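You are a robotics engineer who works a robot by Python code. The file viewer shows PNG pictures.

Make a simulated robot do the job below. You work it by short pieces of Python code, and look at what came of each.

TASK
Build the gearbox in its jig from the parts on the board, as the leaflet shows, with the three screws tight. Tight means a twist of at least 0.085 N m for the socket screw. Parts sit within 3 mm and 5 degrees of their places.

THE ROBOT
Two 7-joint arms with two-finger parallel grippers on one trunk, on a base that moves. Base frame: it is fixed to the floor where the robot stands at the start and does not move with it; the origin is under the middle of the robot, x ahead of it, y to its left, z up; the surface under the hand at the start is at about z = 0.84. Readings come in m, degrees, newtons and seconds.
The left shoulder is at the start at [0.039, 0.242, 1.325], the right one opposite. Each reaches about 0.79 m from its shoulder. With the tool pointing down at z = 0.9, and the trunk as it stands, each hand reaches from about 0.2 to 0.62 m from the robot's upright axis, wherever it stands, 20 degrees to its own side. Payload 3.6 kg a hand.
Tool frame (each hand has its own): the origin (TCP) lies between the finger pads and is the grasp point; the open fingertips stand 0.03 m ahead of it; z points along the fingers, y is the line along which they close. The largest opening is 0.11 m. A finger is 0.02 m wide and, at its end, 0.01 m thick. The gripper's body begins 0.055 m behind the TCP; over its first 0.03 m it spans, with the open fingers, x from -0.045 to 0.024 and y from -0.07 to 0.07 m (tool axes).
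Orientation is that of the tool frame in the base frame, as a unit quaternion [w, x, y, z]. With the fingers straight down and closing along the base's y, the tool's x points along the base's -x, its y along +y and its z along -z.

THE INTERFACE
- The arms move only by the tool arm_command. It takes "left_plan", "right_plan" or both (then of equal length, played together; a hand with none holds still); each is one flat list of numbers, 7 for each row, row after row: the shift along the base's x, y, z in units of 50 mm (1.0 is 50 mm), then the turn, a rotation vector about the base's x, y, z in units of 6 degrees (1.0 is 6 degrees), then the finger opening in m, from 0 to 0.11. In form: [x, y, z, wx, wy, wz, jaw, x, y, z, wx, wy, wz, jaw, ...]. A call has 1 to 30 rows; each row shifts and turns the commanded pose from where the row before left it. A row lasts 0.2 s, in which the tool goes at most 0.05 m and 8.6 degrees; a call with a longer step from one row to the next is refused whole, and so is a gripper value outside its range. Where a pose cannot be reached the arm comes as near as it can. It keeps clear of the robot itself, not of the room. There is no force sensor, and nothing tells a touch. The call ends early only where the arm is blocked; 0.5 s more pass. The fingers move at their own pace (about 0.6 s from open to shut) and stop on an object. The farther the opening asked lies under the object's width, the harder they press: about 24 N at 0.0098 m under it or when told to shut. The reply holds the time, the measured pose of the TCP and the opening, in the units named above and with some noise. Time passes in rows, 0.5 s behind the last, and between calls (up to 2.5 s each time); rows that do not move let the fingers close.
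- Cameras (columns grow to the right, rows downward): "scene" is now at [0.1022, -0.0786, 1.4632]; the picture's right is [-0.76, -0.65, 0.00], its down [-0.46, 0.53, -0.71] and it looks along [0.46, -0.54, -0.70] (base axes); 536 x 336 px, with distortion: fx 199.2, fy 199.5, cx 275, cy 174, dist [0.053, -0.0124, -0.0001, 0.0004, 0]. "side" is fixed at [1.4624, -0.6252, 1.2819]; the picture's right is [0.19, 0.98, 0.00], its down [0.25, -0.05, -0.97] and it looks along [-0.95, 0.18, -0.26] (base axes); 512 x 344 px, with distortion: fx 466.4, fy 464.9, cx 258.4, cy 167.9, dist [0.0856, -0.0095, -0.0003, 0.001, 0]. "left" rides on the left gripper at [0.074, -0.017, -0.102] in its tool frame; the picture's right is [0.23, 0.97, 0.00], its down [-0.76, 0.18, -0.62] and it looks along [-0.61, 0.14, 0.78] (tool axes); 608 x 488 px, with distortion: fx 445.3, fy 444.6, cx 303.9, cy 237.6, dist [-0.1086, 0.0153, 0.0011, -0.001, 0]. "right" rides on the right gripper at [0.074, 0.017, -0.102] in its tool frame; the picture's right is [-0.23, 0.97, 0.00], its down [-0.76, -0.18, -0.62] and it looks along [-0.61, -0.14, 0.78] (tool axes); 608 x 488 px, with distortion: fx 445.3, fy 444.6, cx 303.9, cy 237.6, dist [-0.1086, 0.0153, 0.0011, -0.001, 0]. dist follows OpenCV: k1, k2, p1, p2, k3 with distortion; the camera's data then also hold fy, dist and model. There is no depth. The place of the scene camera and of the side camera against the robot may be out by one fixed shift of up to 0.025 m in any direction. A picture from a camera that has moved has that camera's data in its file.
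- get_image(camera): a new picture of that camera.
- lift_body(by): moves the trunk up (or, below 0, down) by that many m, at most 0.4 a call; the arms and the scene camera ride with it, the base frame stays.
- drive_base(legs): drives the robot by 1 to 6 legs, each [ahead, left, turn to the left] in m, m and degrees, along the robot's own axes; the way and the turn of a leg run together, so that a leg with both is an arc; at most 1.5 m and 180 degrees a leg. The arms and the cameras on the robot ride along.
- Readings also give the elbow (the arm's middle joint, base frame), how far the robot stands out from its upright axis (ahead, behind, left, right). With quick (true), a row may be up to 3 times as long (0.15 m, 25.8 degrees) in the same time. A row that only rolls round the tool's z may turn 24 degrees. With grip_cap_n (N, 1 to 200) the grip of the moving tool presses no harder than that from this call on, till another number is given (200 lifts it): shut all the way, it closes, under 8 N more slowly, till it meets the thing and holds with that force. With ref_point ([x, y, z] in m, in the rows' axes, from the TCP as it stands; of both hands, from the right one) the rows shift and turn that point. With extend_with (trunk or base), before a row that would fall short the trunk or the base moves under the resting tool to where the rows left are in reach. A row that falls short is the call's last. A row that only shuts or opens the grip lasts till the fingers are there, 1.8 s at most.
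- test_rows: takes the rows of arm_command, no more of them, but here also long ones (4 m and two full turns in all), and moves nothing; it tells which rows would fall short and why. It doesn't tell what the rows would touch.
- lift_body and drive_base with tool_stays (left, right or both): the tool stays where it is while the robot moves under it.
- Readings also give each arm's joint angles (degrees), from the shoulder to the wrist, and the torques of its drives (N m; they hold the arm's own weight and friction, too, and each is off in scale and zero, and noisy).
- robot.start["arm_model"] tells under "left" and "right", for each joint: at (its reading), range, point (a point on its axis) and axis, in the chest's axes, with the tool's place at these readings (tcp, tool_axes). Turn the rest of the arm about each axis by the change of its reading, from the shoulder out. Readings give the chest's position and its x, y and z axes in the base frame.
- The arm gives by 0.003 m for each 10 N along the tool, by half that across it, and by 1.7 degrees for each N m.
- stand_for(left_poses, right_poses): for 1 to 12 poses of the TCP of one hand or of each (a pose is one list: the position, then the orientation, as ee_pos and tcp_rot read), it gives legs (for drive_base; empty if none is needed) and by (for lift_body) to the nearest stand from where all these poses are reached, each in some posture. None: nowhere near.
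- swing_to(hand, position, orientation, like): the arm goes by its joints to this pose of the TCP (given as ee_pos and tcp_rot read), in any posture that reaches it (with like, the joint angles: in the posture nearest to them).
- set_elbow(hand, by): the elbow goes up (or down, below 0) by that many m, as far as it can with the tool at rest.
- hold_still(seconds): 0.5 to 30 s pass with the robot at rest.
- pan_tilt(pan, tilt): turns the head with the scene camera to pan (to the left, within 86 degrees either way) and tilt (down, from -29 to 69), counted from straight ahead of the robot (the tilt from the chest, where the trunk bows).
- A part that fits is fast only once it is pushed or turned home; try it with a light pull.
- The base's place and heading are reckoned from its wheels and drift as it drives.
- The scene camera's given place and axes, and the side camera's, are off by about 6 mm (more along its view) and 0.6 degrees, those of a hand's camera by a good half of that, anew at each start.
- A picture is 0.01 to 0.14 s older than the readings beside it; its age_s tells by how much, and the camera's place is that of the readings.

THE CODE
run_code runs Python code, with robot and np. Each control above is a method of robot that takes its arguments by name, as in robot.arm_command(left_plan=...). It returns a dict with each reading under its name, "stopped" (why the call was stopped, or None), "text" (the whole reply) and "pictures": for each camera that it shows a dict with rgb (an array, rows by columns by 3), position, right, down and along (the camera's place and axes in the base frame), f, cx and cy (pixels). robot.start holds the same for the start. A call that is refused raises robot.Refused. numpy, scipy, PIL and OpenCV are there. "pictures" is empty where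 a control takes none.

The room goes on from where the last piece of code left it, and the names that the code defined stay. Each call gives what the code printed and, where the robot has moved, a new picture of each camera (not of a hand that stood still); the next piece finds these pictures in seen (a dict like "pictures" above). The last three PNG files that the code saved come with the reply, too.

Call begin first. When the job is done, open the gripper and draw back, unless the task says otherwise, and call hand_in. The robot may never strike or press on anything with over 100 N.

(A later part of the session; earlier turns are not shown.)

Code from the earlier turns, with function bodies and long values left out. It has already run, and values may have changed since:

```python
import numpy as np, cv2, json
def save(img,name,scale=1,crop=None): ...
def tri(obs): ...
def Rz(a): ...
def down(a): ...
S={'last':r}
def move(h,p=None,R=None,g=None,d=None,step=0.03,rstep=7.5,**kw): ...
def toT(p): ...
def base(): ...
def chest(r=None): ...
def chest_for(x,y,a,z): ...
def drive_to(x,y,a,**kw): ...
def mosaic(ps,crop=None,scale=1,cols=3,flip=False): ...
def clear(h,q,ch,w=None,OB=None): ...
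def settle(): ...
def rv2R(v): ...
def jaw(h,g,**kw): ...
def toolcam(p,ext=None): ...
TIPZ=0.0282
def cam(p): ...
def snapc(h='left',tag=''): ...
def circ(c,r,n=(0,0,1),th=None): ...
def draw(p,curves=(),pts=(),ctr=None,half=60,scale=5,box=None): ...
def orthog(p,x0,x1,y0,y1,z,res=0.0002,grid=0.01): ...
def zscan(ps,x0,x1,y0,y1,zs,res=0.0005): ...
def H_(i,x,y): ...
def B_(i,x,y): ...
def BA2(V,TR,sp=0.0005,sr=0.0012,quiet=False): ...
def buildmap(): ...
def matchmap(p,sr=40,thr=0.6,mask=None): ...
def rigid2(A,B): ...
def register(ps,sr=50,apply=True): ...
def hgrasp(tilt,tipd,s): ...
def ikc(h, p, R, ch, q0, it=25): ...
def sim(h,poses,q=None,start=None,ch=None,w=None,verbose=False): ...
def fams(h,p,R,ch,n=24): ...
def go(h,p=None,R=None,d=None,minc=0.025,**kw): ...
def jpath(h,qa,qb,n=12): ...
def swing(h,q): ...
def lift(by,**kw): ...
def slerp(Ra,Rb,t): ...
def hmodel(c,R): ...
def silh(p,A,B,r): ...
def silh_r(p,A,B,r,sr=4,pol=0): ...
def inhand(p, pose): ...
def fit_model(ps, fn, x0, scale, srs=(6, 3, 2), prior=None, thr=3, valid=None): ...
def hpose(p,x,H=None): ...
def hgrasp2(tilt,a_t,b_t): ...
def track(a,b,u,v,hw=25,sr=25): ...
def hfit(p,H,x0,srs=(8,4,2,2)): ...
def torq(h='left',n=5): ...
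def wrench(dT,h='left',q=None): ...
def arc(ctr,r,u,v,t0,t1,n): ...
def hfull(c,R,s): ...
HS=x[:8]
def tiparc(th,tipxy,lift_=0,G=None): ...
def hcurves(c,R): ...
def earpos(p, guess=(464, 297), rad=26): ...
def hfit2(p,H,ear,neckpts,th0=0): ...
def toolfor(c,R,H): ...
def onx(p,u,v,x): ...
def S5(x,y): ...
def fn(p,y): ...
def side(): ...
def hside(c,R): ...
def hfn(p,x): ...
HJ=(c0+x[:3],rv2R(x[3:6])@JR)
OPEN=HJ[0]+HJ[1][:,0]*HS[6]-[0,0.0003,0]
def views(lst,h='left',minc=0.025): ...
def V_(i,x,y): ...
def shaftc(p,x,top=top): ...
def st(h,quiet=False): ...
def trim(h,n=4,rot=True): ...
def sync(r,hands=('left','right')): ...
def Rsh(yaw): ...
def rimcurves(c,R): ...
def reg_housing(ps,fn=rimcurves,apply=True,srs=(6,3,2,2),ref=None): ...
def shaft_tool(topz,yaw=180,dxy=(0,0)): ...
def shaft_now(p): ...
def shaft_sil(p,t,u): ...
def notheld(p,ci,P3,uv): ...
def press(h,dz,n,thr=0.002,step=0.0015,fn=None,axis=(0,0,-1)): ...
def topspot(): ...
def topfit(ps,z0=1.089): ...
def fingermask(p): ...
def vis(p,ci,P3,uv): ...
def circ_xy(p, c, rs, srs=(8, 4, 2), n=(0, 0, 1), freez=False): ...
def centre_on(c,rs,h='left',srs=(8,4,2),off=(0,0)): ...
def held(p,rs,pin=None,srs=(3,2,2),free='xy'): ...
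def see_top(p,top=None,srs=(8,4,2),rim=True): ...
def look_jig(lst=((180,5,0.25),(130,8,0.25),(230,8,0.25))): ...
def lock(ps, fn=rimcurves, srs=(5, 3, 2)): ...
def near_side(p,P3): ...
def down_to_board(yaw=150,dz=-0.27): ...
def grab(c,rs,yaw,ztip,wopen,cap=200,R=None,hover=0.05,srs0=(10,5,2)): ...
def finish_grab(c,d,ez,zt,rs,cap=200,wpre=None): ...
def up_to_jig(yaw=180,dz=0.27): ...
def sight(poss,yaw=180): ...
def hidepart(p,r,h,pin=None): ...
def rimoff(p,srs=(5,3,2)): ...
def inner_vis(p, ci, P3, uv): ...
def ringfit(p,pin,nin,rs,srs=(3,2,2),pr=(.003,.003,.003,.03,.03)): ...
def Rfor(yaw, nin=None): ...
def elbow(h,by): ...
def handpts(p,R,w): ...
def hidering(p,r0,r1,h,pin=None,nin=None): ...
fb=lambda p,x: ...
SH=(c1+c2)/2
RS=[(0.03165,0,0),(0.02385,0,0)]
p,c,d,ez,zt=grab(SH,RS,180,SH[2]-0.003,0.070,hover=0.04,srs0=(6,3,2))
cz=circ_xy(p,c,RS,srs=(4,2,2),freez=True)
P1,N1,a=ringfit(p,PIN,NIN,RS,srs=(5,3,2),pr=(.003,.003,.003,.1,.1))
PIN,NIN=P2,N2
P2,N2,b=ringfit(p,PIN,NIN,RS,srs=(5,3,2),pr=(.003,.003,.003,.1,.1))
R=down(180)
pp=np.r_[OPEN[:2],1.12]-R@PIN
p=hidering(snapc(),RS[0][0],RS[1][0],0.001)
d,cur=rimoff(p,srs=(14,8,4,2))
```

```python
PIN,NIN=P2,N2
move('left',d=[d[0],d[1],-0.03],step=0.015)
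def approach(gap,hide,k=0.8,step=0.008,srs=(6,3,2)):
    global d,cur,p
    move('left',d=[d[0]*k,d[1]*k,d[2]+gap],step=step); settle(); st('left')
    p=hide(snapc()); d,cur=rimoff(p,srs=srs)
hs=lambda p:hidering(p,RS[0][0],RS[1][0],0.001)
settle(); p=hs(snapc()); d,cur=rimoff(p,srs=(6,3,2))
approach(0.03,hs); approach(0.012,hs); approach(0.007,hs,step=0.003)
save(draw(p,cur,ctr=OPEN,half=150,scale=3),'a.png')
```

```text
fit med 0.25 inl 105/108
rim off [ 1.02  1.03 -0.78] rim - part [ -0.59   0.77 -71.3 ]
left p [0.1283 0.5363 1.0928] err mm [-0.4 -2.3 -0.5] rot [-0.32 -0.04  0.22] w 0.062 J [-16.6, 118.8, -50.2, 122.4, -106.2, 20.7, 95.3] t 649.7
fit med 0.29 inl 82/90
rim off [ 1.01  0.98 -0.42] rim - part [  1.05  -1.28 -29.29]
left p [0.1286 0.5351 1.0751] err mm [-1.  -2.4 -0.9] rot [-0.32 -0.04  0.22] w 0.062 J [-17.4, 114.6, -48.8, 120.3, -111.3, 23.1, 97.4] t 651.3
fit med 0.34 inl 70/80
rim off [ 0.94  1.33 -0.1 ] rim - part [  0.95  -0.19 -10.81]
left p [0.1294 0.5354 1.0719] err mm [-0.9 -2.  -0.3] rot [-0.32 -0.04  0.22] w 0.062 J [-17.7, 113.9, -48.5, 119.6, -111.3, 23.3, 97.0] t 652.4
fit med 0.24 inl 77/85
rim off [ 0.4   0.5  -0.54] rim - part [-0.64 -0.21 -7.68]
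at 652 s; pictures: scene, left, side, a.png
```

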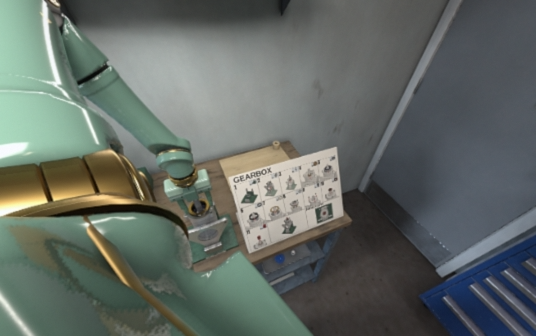

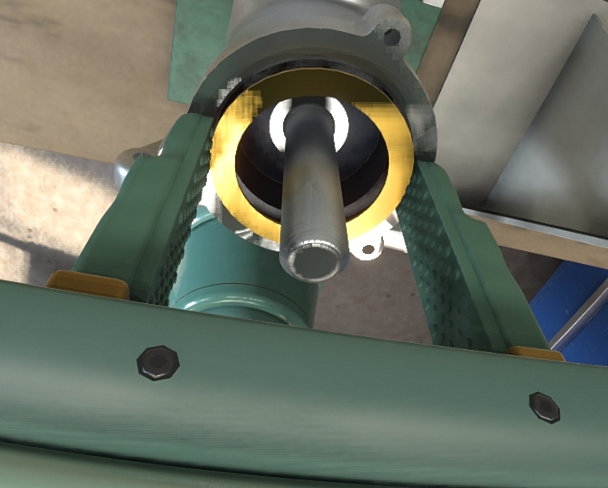

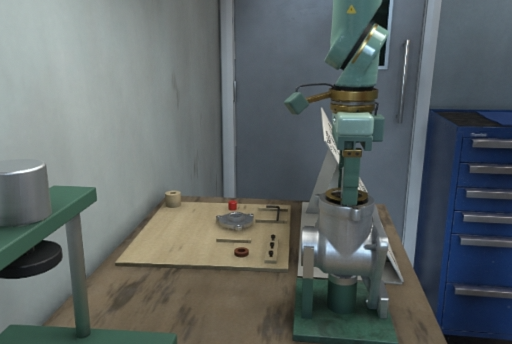

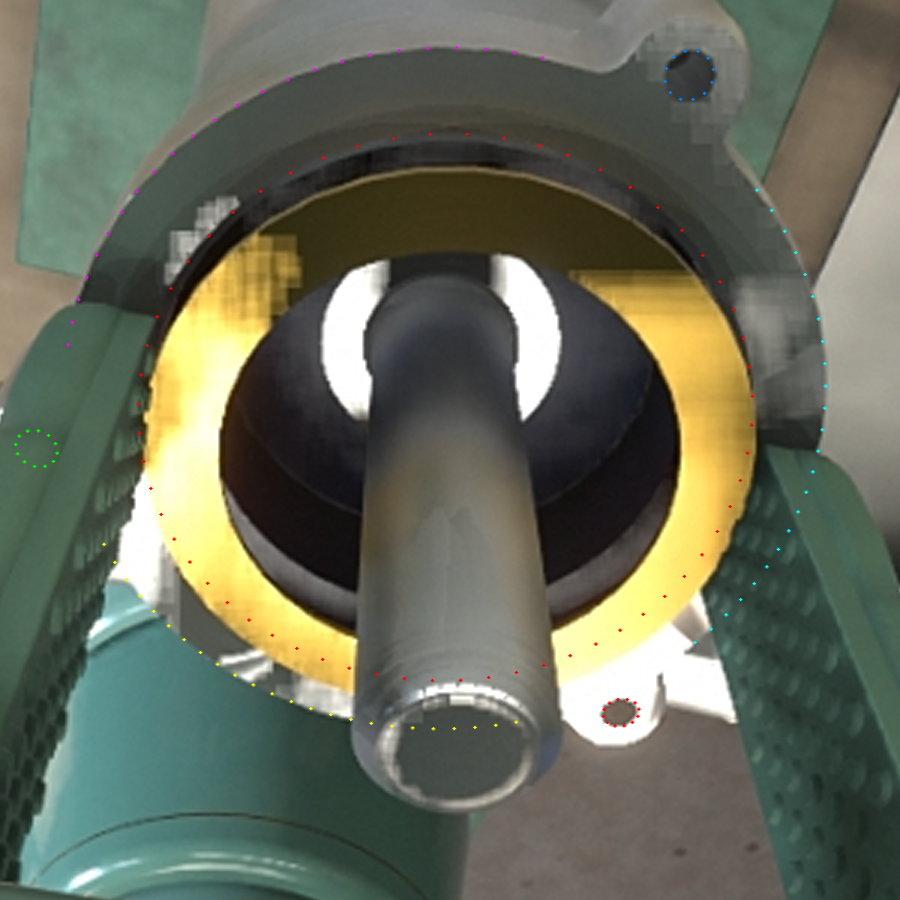

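```python
approach(0.0043,hs,k=0.5,step=0.002,srs=(4,2,2))
save(draw(p,cur,ctr=OPEN,half=150,scale=3),'a.png')
```

```text
left p [0.1305 0.5352 1.0689] err mm [ 0.5 -2.1  0. ] rot [-0.23 -0.11  0.13] w 0.062 J [-17.8, 113.2, -48.2, 119.4, -112.3, 23.9, 97.5] t 653.5
fit med 0.42 inl 46/64
rim off [ 1.24 -0.43 -1.13] rim - part [-0.85 -0.84 -5.53]
at 654 s; pictures: scene, side, a.png
```

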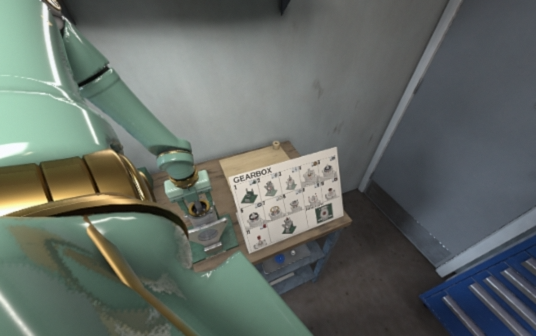

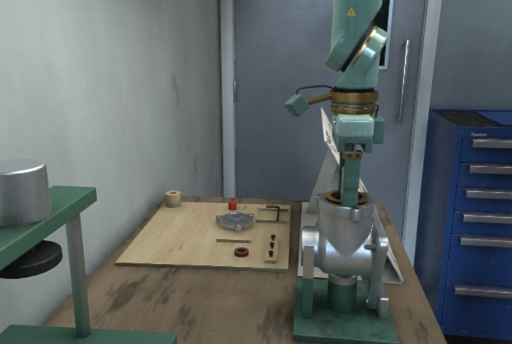

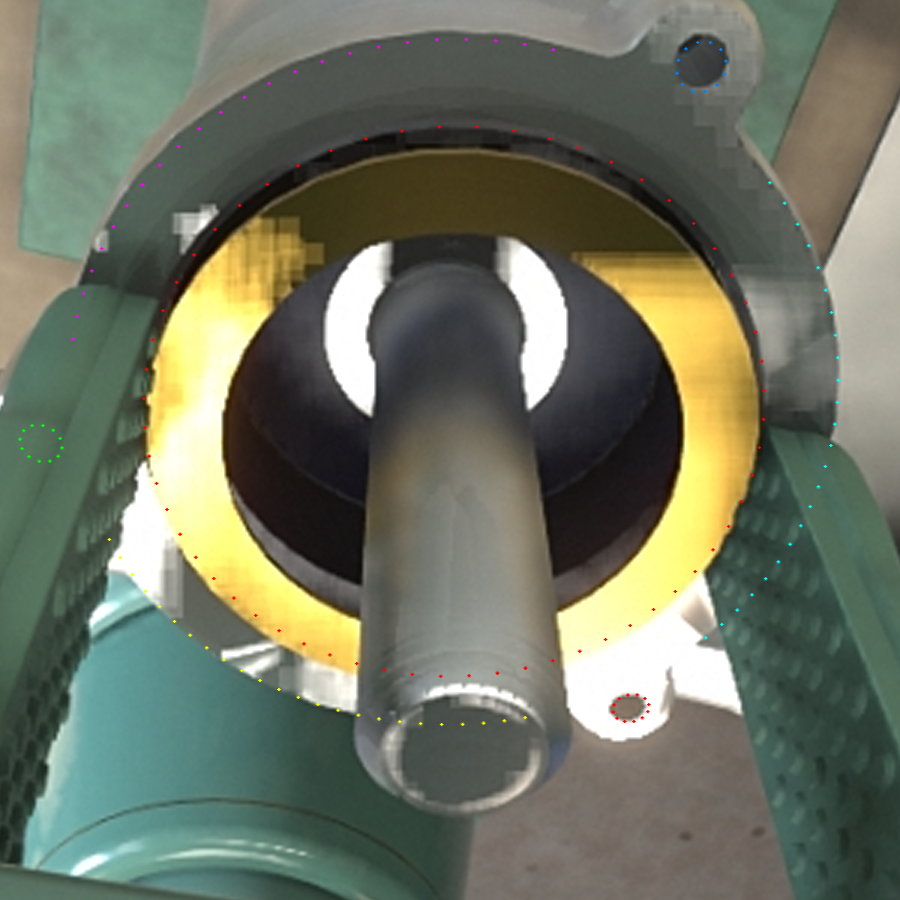

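```python
d,cur=rimoff(p,srs=(8,5,3,2))
p=hs(snapc()); d,cur=rimoff(p,srs=(8,5,3,2))
save(draw(p,cur,ctr=OPEN,half=150,scale=3),'a.png')
```

```text
fit med 0.23 inl 76/84
rim off [ 2.01  0.1  -0.34] rim - part [-0.09 -0.3  -4.74]
fit med 0.25 inl 77/83
rim off [ 2.01  0.1  -0.36] rim - part [-0.09 -0.3  -4.76]
at 654 s; pictures: a.png
```

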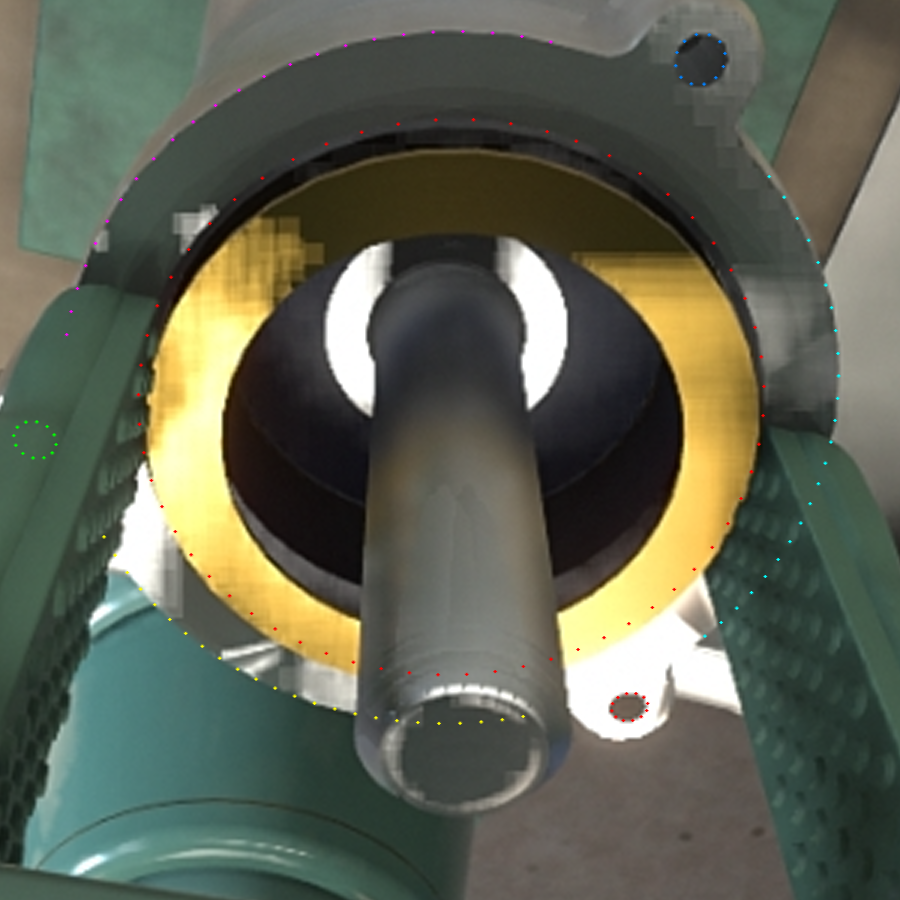

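```python
jaw('left',0.072); settle(); move('left',d=[0,0,0.012],g=0.085,step=0.006); settle(); st('left')
p=snapc(); q=lock([p],srs=(10,6,3,2))[0]
fb=lambda p,x:[(circ(np.r_[OPEN[:2]+x[:2],x[2]],r_,(x[3],x[4],1)),0) for r_ in (RS[1][0],RS[0][0])]
x=fit_model([q],fb,[0,0,1.034,0,0],[.001]*3+[.02]*2,srs=(6,3,2),prior=[.0003,.0003,.01,.1,.1],valid=inner_vis); print(x*1000)
save(draw(q,[a for a,_ in fb(q,x)],ctr=OPEN,half=130,scale=3.5),'a.png')
```

```text
left p [0.1294 0.535  1.0794] err mm [-0.6 -2.3 -1.5] rot [-0.   -0.    0.13] w 0.0851 J [-18.8, 116.0, -48.0, 120.5, -109.5, 22.1, 97.1] t 655.9
fit med 0.19 inl 119/131
 lock [ 1.28  0.83 -0.34]
fit med 0.13 inl 91/93
[   0.1795    0.5968 1034.649     0.0604    3.7439]
at 656 s; pictures: scene, left, side, a.png
```

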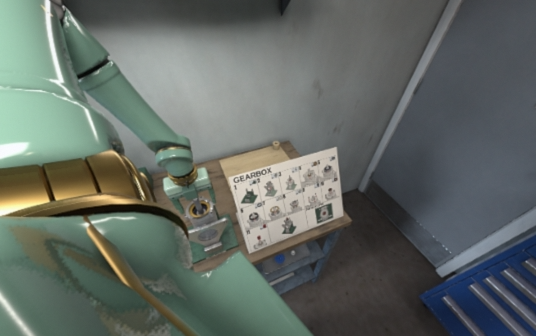

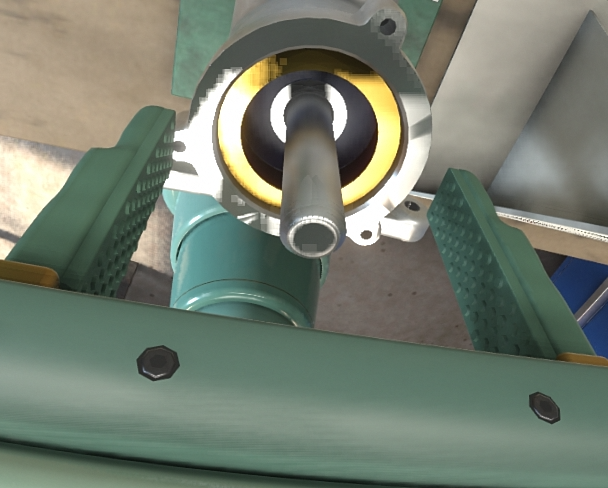

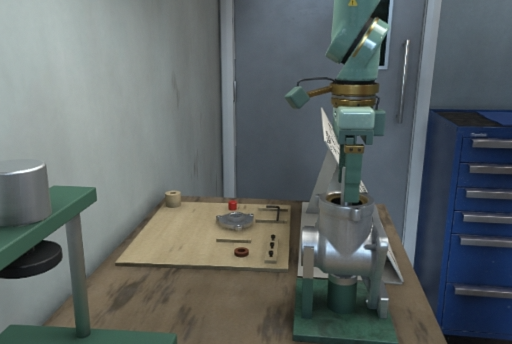

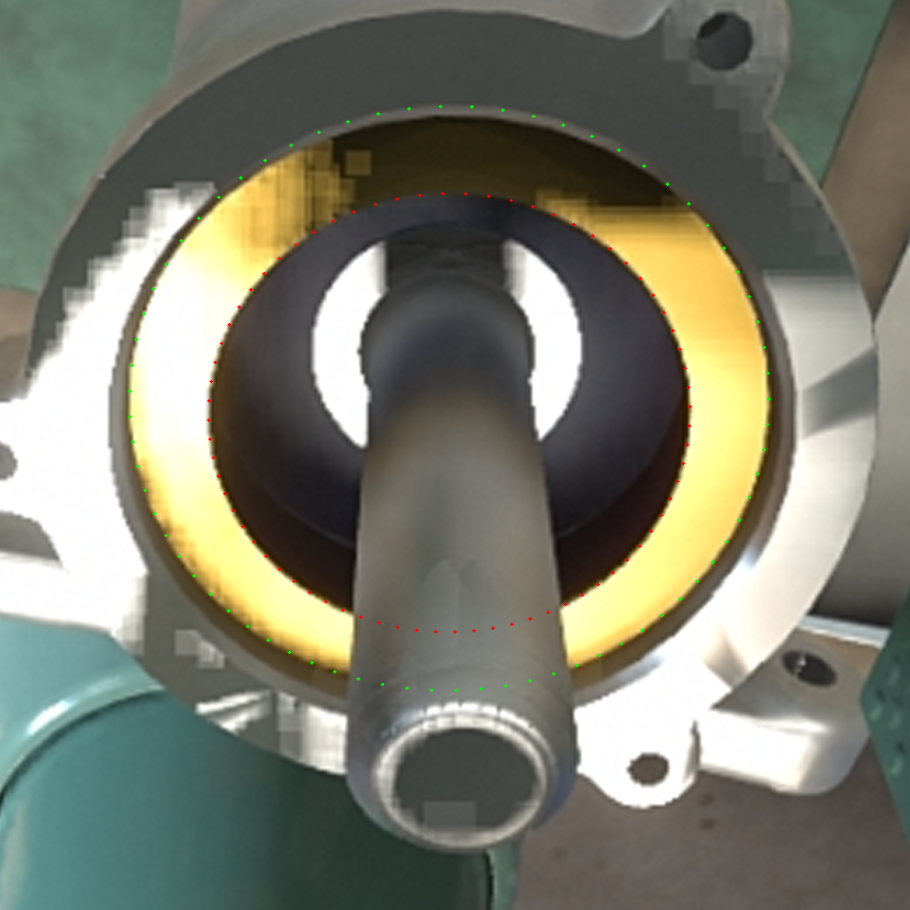

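```python
move('left',d=[0,0,0.075],step=0.02); jaw('left',0.11,grip_cap_n=200)
go('left',[0.2,0.55,1.2],down(180)); st('left')
CV=np.array([0.352,0.194,0.872])
q_=np.array([-36.8,122.5,-0.8,84.4,-66.5,54.2,48.9])
for by,cz in ((0.52,1.177),(0.48,1.177),(0.48,1.2),(0.44,1.2),(0.44,1.23),(0.40,1.23),(0.40,1.26),(0.36,1.26),(0.36,1.29),(0.3,1.32)):
    ch=chest_for(-0.322,by,-70,cz); out=[]
    for tg in (CV,[0.26,0.13,0],[0.37,0.09,0]):
        pp=np.r_[tg[:2],0.853+TIPZ]
        q,ok=ikc('left',pp,down(180),ch,q_,200); out.append((bool(ok),np.round(q).astype(int).tolist(),round(float(clear('left',q,ch,0.1)),3)))
    print(by,cz,out)
```

```text
left p [0.2011 0.5476 1.1991] err mm [ 1.1 -2.4 -0.9] rot [-0.18  0.14  0.22] w 0.11 J [6.7, 128.3, -59.4, 113.8, -67.5, 41.1, 42.0] t 658.9
0.52 1.177 [(True, [-61, 135, 18, 61, -58, 62, 42], 0.032), (True, [-62, 141, 29, 69, -69, 62, 62], 0.022), (False, [-64, 145, 19, 26, -44, 81, 25], 0.035)]
0.48 1.177 [(True, [-54, 129, 14, 71, -62, 59, 46], 0.041), (True, [-56, 135, 24, 80, -73, 58, 67], 0.029), (False, [-64, 145, 16, 32, -42, 76, 27], 0.034)]
0.48 1.2 [(True, [-61, 132, 13, 66, -55, 56, 43], 0.055), (True, [-62, 138, 23, 76, -68, 55, 65], 0.027), (False, [-64, 145, 14, 29, -38, 75, 25], 0.062)]
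0.44 1.2 [(True, [-54, 126, 10, 75, -61, 53, 46], 0.061), (True, [-56, 133, 19, 85, -72, 51, 70], 0.031), (False, [-64, 144, 11, 43, -37, 66, 29], 0.06)]
0.44 1.23 [(True, [-64, 131, 9, 69, -50, 49, 42], 0.078), (True, [-64, 137, 18, 80, -65, 47, 67], 0.029), (False, [-64, 145, 8, 40, -31, 65, 27], 0.097)]
0.4 1.23 [(True, [-58, 124, 6, 76, -58, 46, 45], 0.084), (True, [-59, 132, 14, 88, -71, 43, 71], 0.032), (False, [-64, 142, 7, 49, -33, 58, 29], 0.092)]
0.4 1.26 [(False, [-64, 129, 5, 71, -43, 41, 38], 0.098), (False, [-64, 137, 12, 83, -60, 37, 67], 0.033), (False, [-64, 143, 6, 47, -27, 56, 27], 0.127)]
0.36 1.26 [(True, [-62, 122, 4, 77, -54, 40, 43], 0.096), (True, [-62, 130, 10, 90, -70, 36, 73], 0.034), (False, [-64, 139, 5, 55, -29, 51, 28], 0.121)]
0.36 1.29 [(False, [-64, 127, 2, 72, -37, 35, 35], 0.113), (False, [-64, 136, 7, 85, -56, 29, 67], 0.039), (False, [-64, 140, 4, 52, -24, 49, 26], 0.125)]
0.3 1.32 [(False, [-64, 122, 1, 74, -35, 29, 30], 0.125), (False, [-64, 131, 3, 89, -59, 20, 70], 0.046), (False, [-64, 135, 2, 59, -20, 40, 23], 0.121)]
at 659 s; pictures: scene, left, side
```

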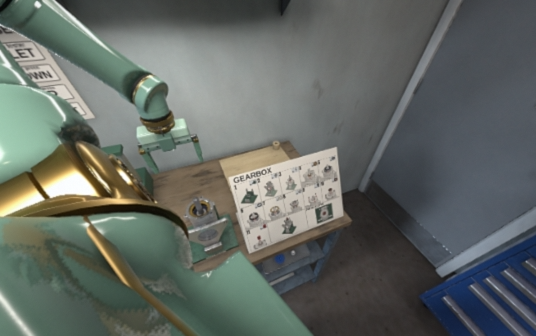

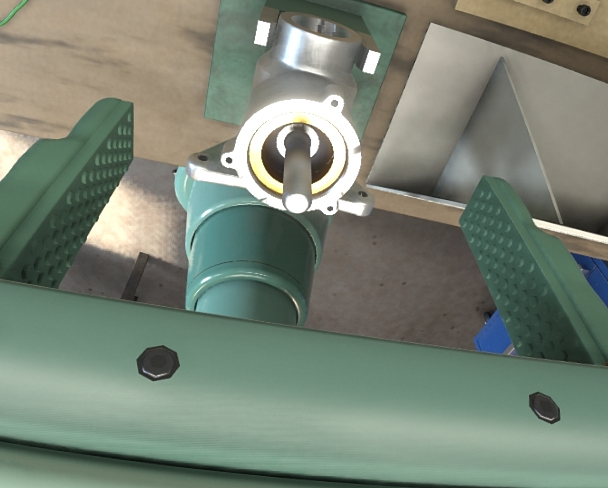

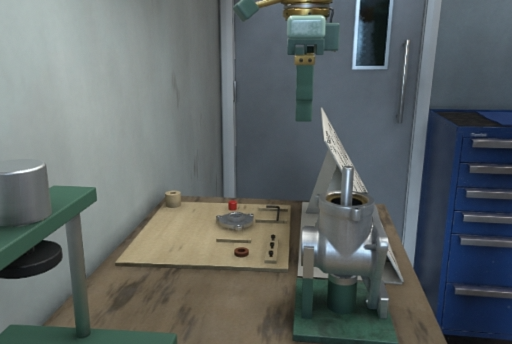

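```python
def to_board(by,cz,yaw=180,hand=(0.36,0.42,1.0)):
    b,_=base(); dx,dy=-0.322-b[0],by-b[1]; dz=cz-chest()[0][2]
    go('left',[hand[0]-dx,hand[1]-dy,hand[2]-dz],down(yaw))
    drive_to(-0.322,by,-70); lift(dz); st('left'); print('elbow',toT(S['last']['left_elbow']))
to_board(0.44,1.20,170)
ps=sight([[0.39,0.33,0.98],[0.40,0.25,0.975]],180)
CVV=views([(CV,180,0,0.2,(300,140)),(CV,150,10,0.19,(300,140)),(CV,220,15,0.19,(300,140))])
save(mosaic(CVV,crop=(130,0,480,290),scale=1.7),'a.png')
```

```text
base (array([-0.3183,  0.4349]), np.float64(-69.47)) None [0.385, 0.309, 0.727, 0.608] []
chest [-0.3031  0.3935  1.2003] None []
left p [0.358  0.4181 0.9982] err mm [0. 0. 0.] rot [0. 0. 0.] w 0.11 J [11.8, 128.4, -54.1, 100.2, -59.8, 54.0, 16.0] t 665.8
elbow [0.1747 0.5462 1.3742]
left p [0.3901 0.3308 0.9794] err mm [ 0.1  0.8 -0.6] rot [-0.09  0.07 -0.03] w 0.11 J [-10.1, 121.6, -28.9, 86.1, -61.9, 59.9, 29.9] t 667.7
left p [0.4007 0.2487 0.9759] err mm [ 0.7 -1.3  0.9] rot [-0.09  0.07 -0.03] w 0.11 J [-32.4, 124.3, -6.7, 73.7, -59.5, 65.1, 30.8] t 669.2
reg 62 / 79 shift [ 1.7 -1. ] yaw -0.44 rms 0.58
frame -103.16885992111663 [ 0.3866 -0.1221  0.    ] base (array([-0.3216,  0.4306]), np.float64(-69.03))
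reg 62 / 64 shift [0. 0.] yaw -0.03 rms 0.63
frame -103.19844539381326 [ 0.3868 -0.122   0.    ] base (array([-0.3217,  0.4302]), np.float64(-69.0))
left p [0.3635 0.1959 0.9503] err mm [-0.6  0.4  0.7] rot [ 0.07  0.09 -0.04] w 0.11 J [-42.5, 129.6, 1.2, 74.7, -56.6, 60.2, 38.8] t 670.8
left p [0.3478 0.1974 0.9423] err mm [-0.8  0.7  1.4] rot [-0.01  0.21 -0.11] w 0.11 J [-34.9, 128.9, -4.0, 89.5, -68.9, 42.8, 31.0] t 672.6
left p [0.3441 0.1885 0.9404] err mm [0.3 0.6 0.1] rot [-0.12  0.08  0.08] w 0.11 J [-44.4, 135.3, 4.0, 83.3, -77.5, 59.7, 102.9] t 675.5
at 675 s; pictures: scene, right, left, side, a.png
```

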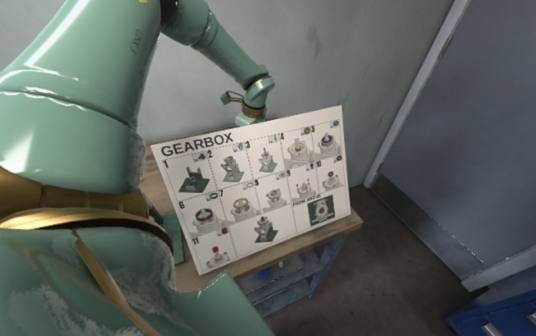

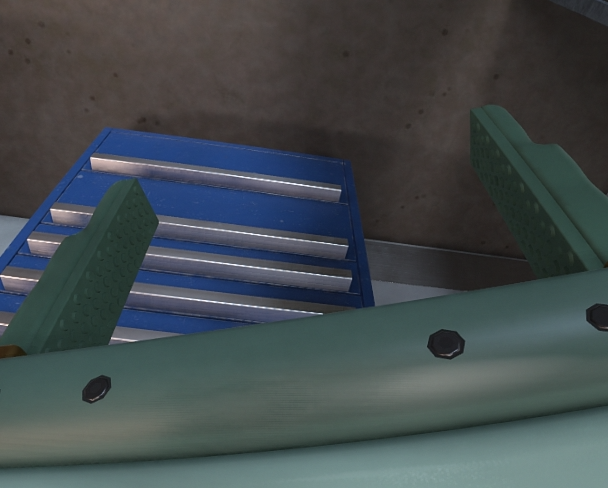

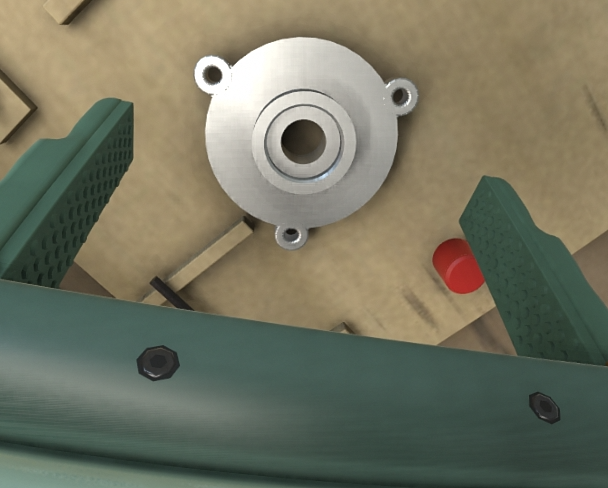

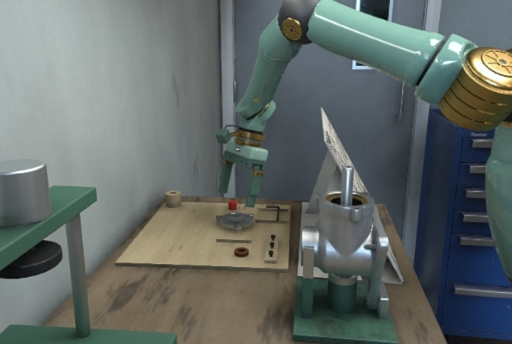

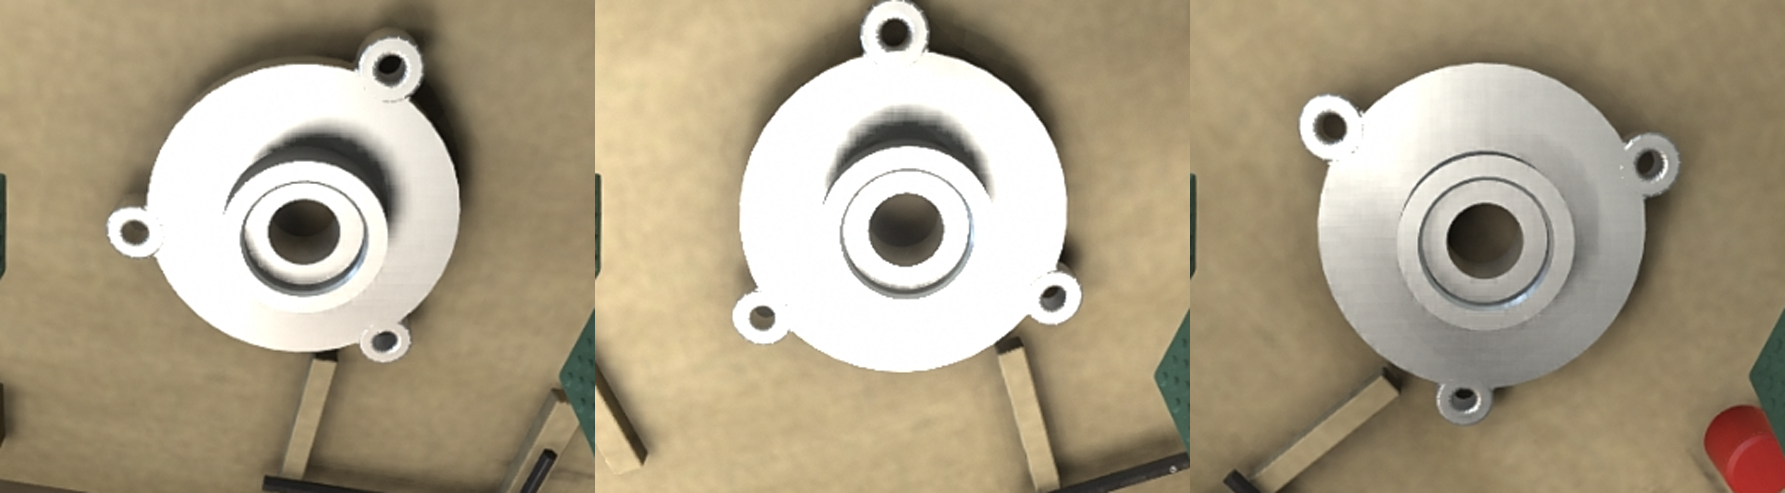

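```python
VV=CVV+[ps[1]]
def u_(i,x,y): return (130+(x-595*i)/1.7,y/1.7)
E=[tri([(CVV[0],*u_(0,134,232)),(CVV[1],*u_(1,762,318)),(CVV[2],*u_(2,1331,127))]),
   tri([(CVV[0],*u_(0,391,68)),(CVV[1],*u_(1,895,33)),(CVV[2],*u_(2,1648,164))]),
   tri([(CVV[0],*u_(0,385,341)),(CVV[1],*u_(1,1053,297)),(CVV[2],*u_(2,1464,400))]),
   tri([(CVV[0],*u_(0,305,238)),(CVV[1],*u_(1,906,234)),(CVV[2],*u_(2,1486,241))])]
for e in E: print(e)
```

```text
(array([0.336 , 0.2354, 0.8636]), [array([0.5, 0.8]), array([ 0.1, -0.8]), array([-0.6, -0.9])])
(array([0.3914, 0.1816, 0.862 ]), [array([0.2, 0.5]), array([ 0.3, -0.3]), array([-0.2, -0.7])])
(array([0.3173, 0.1605, 0.8633]), [array([0.3, 0.6]), array([ 0.6, -0.2]), array([-0.3, -1.1])])
(array([0.3487, 0.1927, 0.8726]), [array([-0.6,  0.4]), array([ 0.1, -0.9]), array([-0.1,  0.3])])
at 675 s; pictures: none, as the robot has not moved
```

```python
def covercurves(c,R,s):
    # c: centre of the flange's top; s: r disc, r boss, h boss, r recess, r hole, z recess floor, R ears, r ear hole, r ear, z ear
    L=[]; W=lambda P:c+P@R.T; th=lambda a,b,n:np.radians(np.linspace(a,b,n))
    C=lambda ctr,r,t:np.array(ctr)+r*np.stack([np.cos(t),np.sin(t),0*t],1)
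    for k in range(3):
        a=120*k; L.append((W(C([0,0,0],s[0],th(a+14,a+106,22))),0))
    for k in range(3):
        a=120*k; e=[s[6]*np.cos(np.radians(a)),s[6]*np.sin(np.radians(a)),s[9]]
        L.append((W(C(e,s[8],th(a-80,a+80,12))),0))
    L.append((W(C([0,0,s[2]],s[1],th(0,355,48))),0)); L.append((W(C([0,0,s[2]],s[3],th(0,355,48))),0)); L.append((W(C([0,0,s[5]],s[4],th(0,355,36))),0))
    return L
VV=CVV; n=len(VV)
def f(p,x):
    k=[i for i,v in enumerate(VV) if v is p][0]; return covercurves(x[:3]+x[14+3*k:17+3*k],Rz(np.degrees(x[3])),x[4:14])
x0=np.r_[0.3483,0.1925,0.863,np.radians(-14),0.040,0.020,0.011,0.0155,0.009,0.005,0.0446,0.003,0.007,0.0,np.zeros(9)]
x=fit_model(VV,f,x0,[.001]*3+[.02]+[.001]*19,srs=(6,3,2),prior=[.005]*3+[.1]+[.005]*10+[.0005]*9,valid=vis)
print(np.round(x[:14]*1000,2),np.degrees(x[3]),np.round(x[14:]*1000,1))
save(np.hstack([draw(q,[a for a,_ in f(q,x)],ctr=x[:3],half=135,scale=2.4) for q in VV]),'a.png')
```

```text
fit med 0.13 inl 614/640
[ 348.26  192.58  863.6  -245.71   40.81   21.03    9.87   16.07    9.26    4.95   44.47    3.      7.31   -0.21] -14.078047913119033 [ 0.1  0.2 -0.3  0.   0.2  0.5 -0.2 -0.4 -0.1]
at 675 s; pictures: a.png
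```

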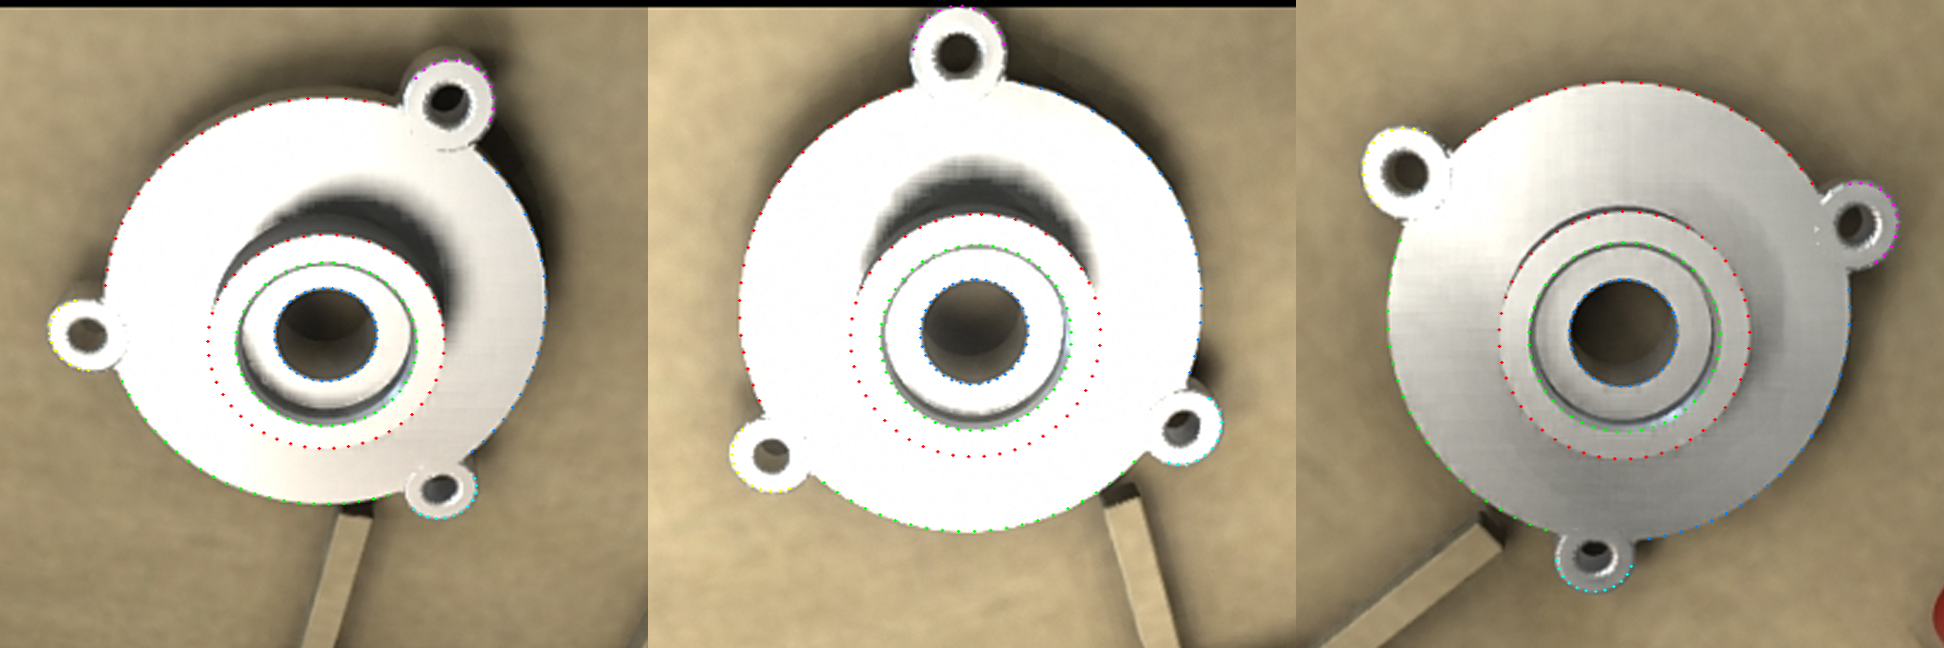

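```python
CS=x[4:14].copy(); CC=x[:3].copy(); CA=np.degrees(x[3])
def coverfit(p,c,a,srs=(6,3,2),zs=0.002,valid=vis):
    y=fit_model([p],lambda p,y:covercurves(c+y[:3],Rz(a+np.degrees(y[3])),CS),np.zeros(4),[.001]*3+[.02],srs=srs,prior=[.005,.005,zs,.1],valid=valid)
    cc=c+y[:3]; aa=a+np.degrees(y[3]); print('cover',np.round(cc*1000,2),'%.2f'%aa,'rel',np.round((cc-p['tool'][0])*1000,2)); return cc,aa
YC=180+CA+60
go('left',np.r_[CC[:2],CC[2]+TIPZ+0.04],down(YC),g=0.062); settle(); st('left'); p=snapc(); cc,aa=coverfit(p,CC,CA)
d=cc-p['tool'][0]; move('left',d=[d[0],d[1],d[2]+TIPZ+0.013],step=0.01); settle(); st('left'); p=snapc(); cc,aa=coverfit(p,CC,CA)
save(draw(p,[a for a,_ in covercurves(cc,Rz(aa),CS)],ctr=cc,half=180,scale=2.5),'a.png')
```

```text
left p [0.3487 0.1941 0.9324] err mm [0.4 1.5 0.6] rot [ 0.17  0.19 -0.11] w 0.0622 J [-44.5, 124.5, 9.4, 78.2, -68.9, 61.3, 92.9] t 676.9
fit med 0.17 inl 212/221
cover [348.   192.94 863.36] -14.04 rel [ -0.43  -1.47 -68.89]
left p [0.3477 0.1921 0.9034] err mm [-0.1  1.  -0.7] rot [ 0.17  0.19 -0.11] w 0.0622 J [-50.9, 124.9, 12.0, 76.2, -67.2, 57.6, 93.6] t 678.5
fit med 0.23 inl 196/204
cover [348.11 192.82 863.52] -14.41 rel [  0.35   0.69 -39.72]
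at 678 s; pictures: scene, left, side, a.png
```

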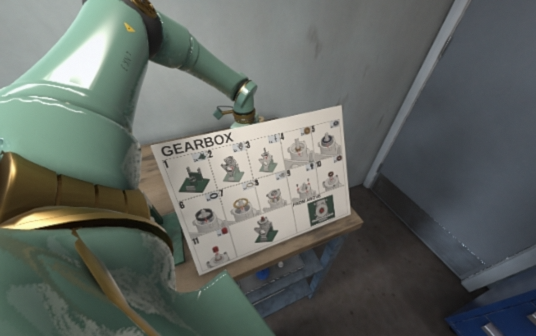

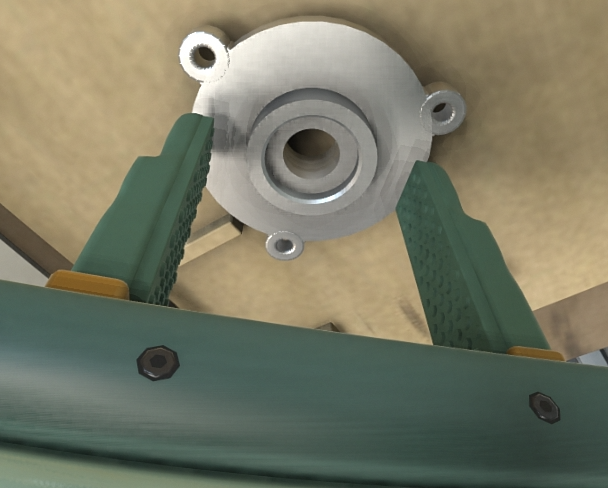

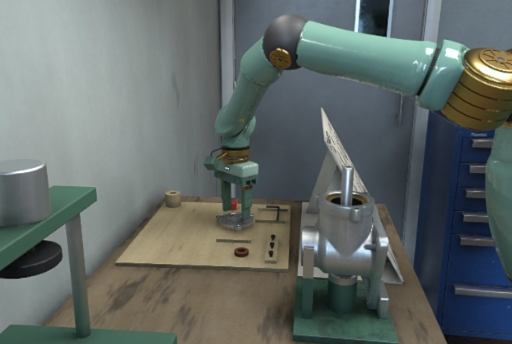

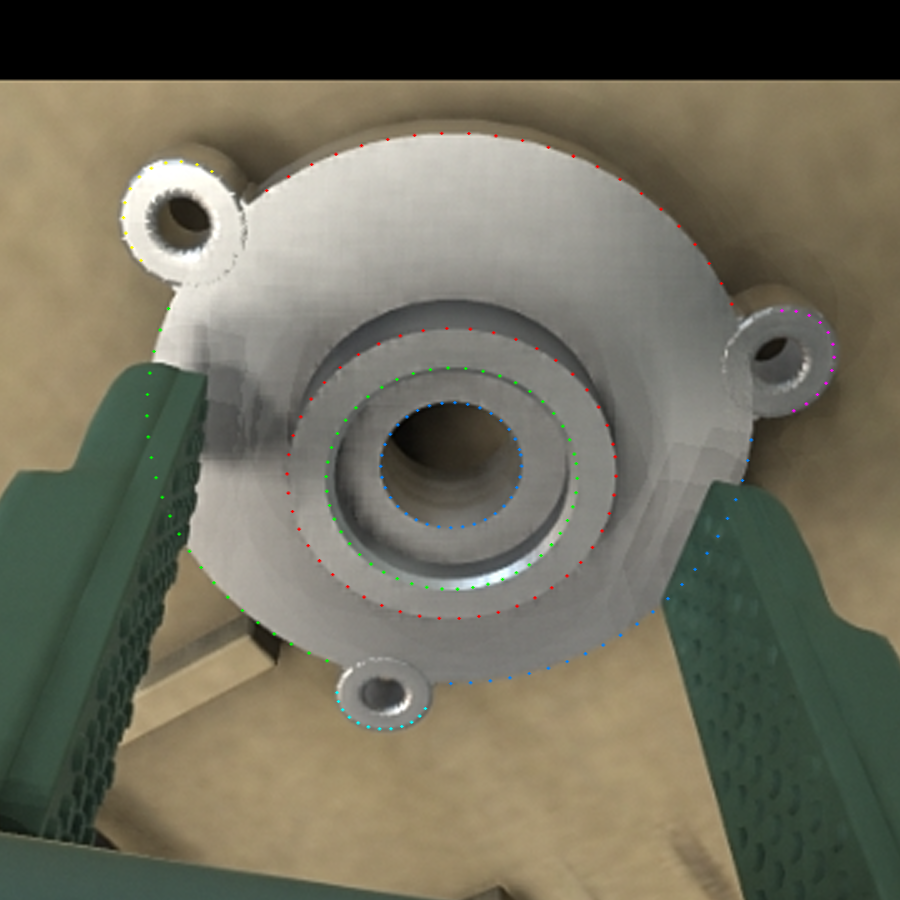

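```python
d=cc-p['tool'][0]; move('left',d=[d[0]*.8,d[1]*.8,d[2]+TIPZ+0.001],g=0.05,step=0.004); settle(); st('left')
jaw('left',0.0,grip_cap_n=200); settle(); st('left'); p=snapc(); cc,aa=coverfit(p,CC,CA)
PIN=p['tool'][1].T@(cc-p['tool'][0]); RIN=p['tool'][1].T@Rz(aa)
def coverheld(p,pin=None,rin=None,srs=(4,2,2),valid=vis):
    pin=PIN if pin is None else pin; rin=RIN if rin is None else rin
    tc=toolcam(p); tc['fm']=fingermask(p); f=lambda q,y:covercurves(pin+y[:3],rv2R(y[3:])@rin,CS)
    y=fit_model([tc],f,np.zeros(6),[.001]*3+[.02]*3,srs=srs,prior=[.003]*3+[.05]*3,valid=valid)
    print('held',np.round((pin+y[:3])*1000,2),'rot',np.round(np.degrees(y[3:]),2)); return pin+y[:3],rv2R(y[3:])@rin,draw(tc,[a for a,_ in f(tc,y)],ctr=pin,half=175,scale=2.2)
P1,R1,a=coverheld(p)
move('left',d=[0,0,0.012],step=0.004); settle(); st('left'); p=snapc(); P2,R2,b=coverheld(p,P1,R1)
save(np.hstack([a,b]),'a.png')
```

```text
left p [0.3471 0.1927 0.8935] err mm [-1.   1.  -0.1] rot [ 0.17  0.19 -0.11] w 0.0503 J [-52.9, 124.9, 12.7, 75.6, -66.6, 56.3, 93.8] t 679.9
left p [0.3473 0.1921 0.8932] err mm [-0.8  0.5 -0.4] rot [ 0.31  0.27 -0.11] w 0.041 J [-53.1, 125.1, 12.9, 75.3, -66.4, 56.5, 93.6] t 681.5
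fit med 0.27 inl 164/183
cover [347.52 193.16 863.55] -13.95 rel [  0.12   0.57 -29.28]
fit med 0.28 inl 166/185
held [ 0.48 -0.14 29.28] rot [-0.02  0.02  0.01]
left p [0.3485 0.1939 0.9057] err mm [0.4 2.2 0.1] rot [0.23 0.41 0.15] w 0.041 J [-50.3, 124.9, 11.6, 76.2, -67.0, 58.0, 93.2] t 683.0
fit med 0.30 inl 159/182
held [ 0.46 -0.16 29.32] rot [ 0.12 -0.01  0.05]
at 683 s; pictures: scene, left, side, a.png
```

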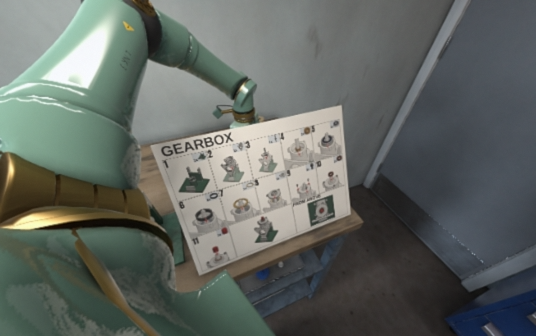

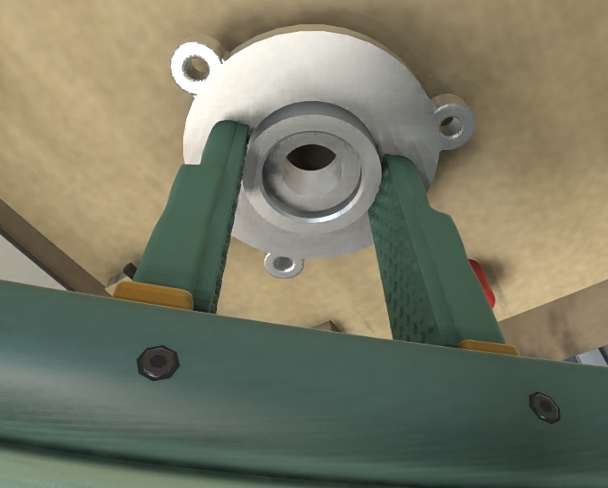

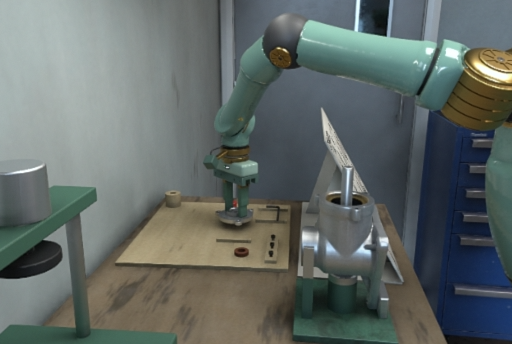

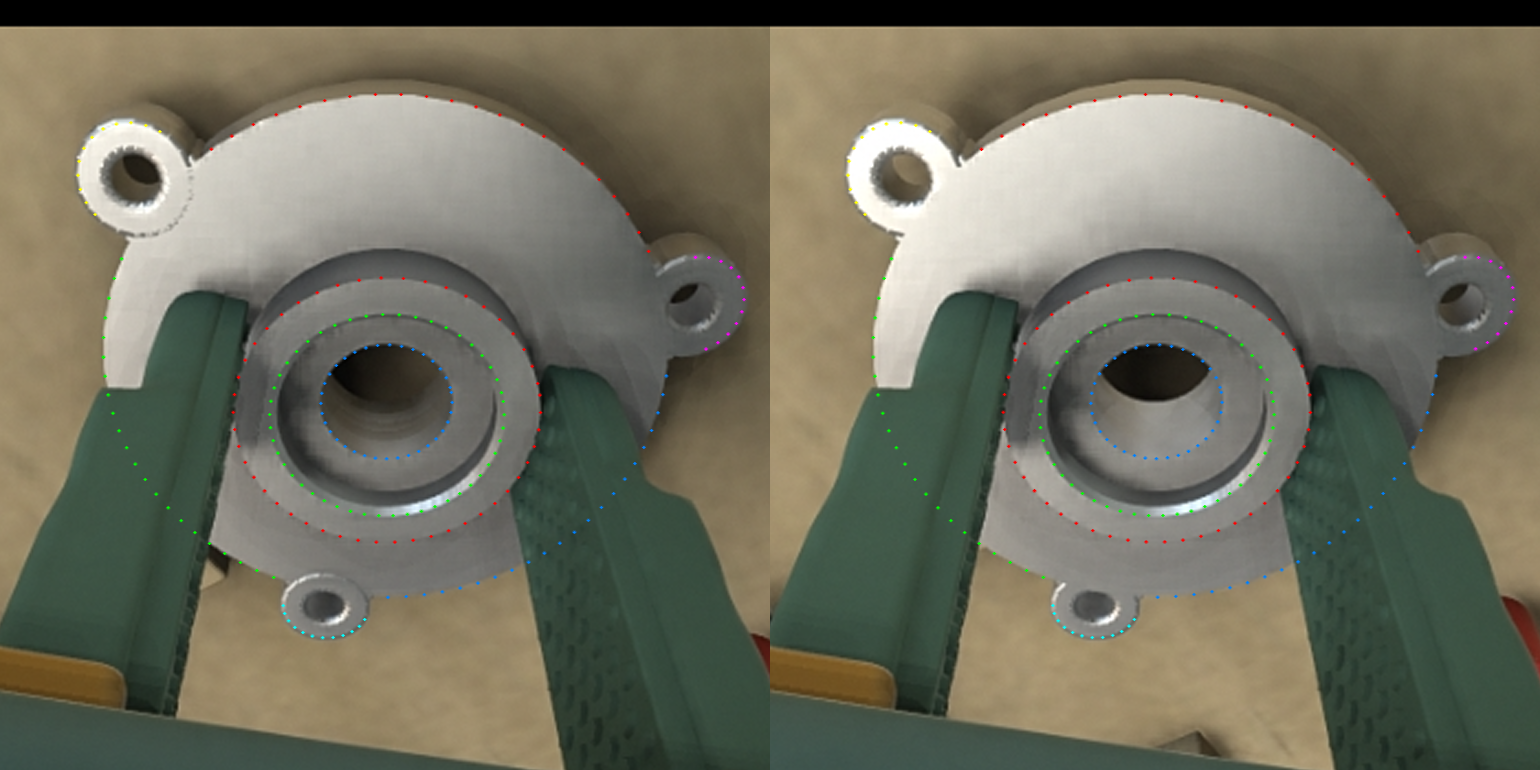

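```python
PIN,RIN=P2,R2; NIN=RIN[:,2]
def to_jig(yaw,via=(0.37,0.42,1.0),bx=-0.405):
    go('left',via,down(yaw),step=0.02)
    lift(1.444-chest()[0][2]); drive_to(bx,0.52,-70); st('left')
move('left',d=[0,0,0.06],step=0.015); go('left',[0.38,0.30,0.99],down(215),step=0.02)
to_jig(215)
HA=np.degrees(np.arctan2(HJ[1][1,1],HJ[1][0,1])); print('housing b axis',HA, HS)
```

```text
chest [-0.3218  0.4297  1.4417] None []
base (array([-0.4154,  0.5289]), np.float64(-70.1)) None [0.386, 0.32, 0.738, 0.608] []
left p [0.2826 0.4999 1.2425] err mm [0. 0. 0.] rot [0. 0. 0.] w 0.041 J [-1.4, 122.2, -42.4, 90.2, -65.3, 62.3, 61.0] t 693.3
housing b axis -1.6623463405422074 [0.0411 0.0332 0.0306 0.0662 0.0447 0.0023 0.0842 0.0225]
at 693 s; pictures: scene, right, left, side
```

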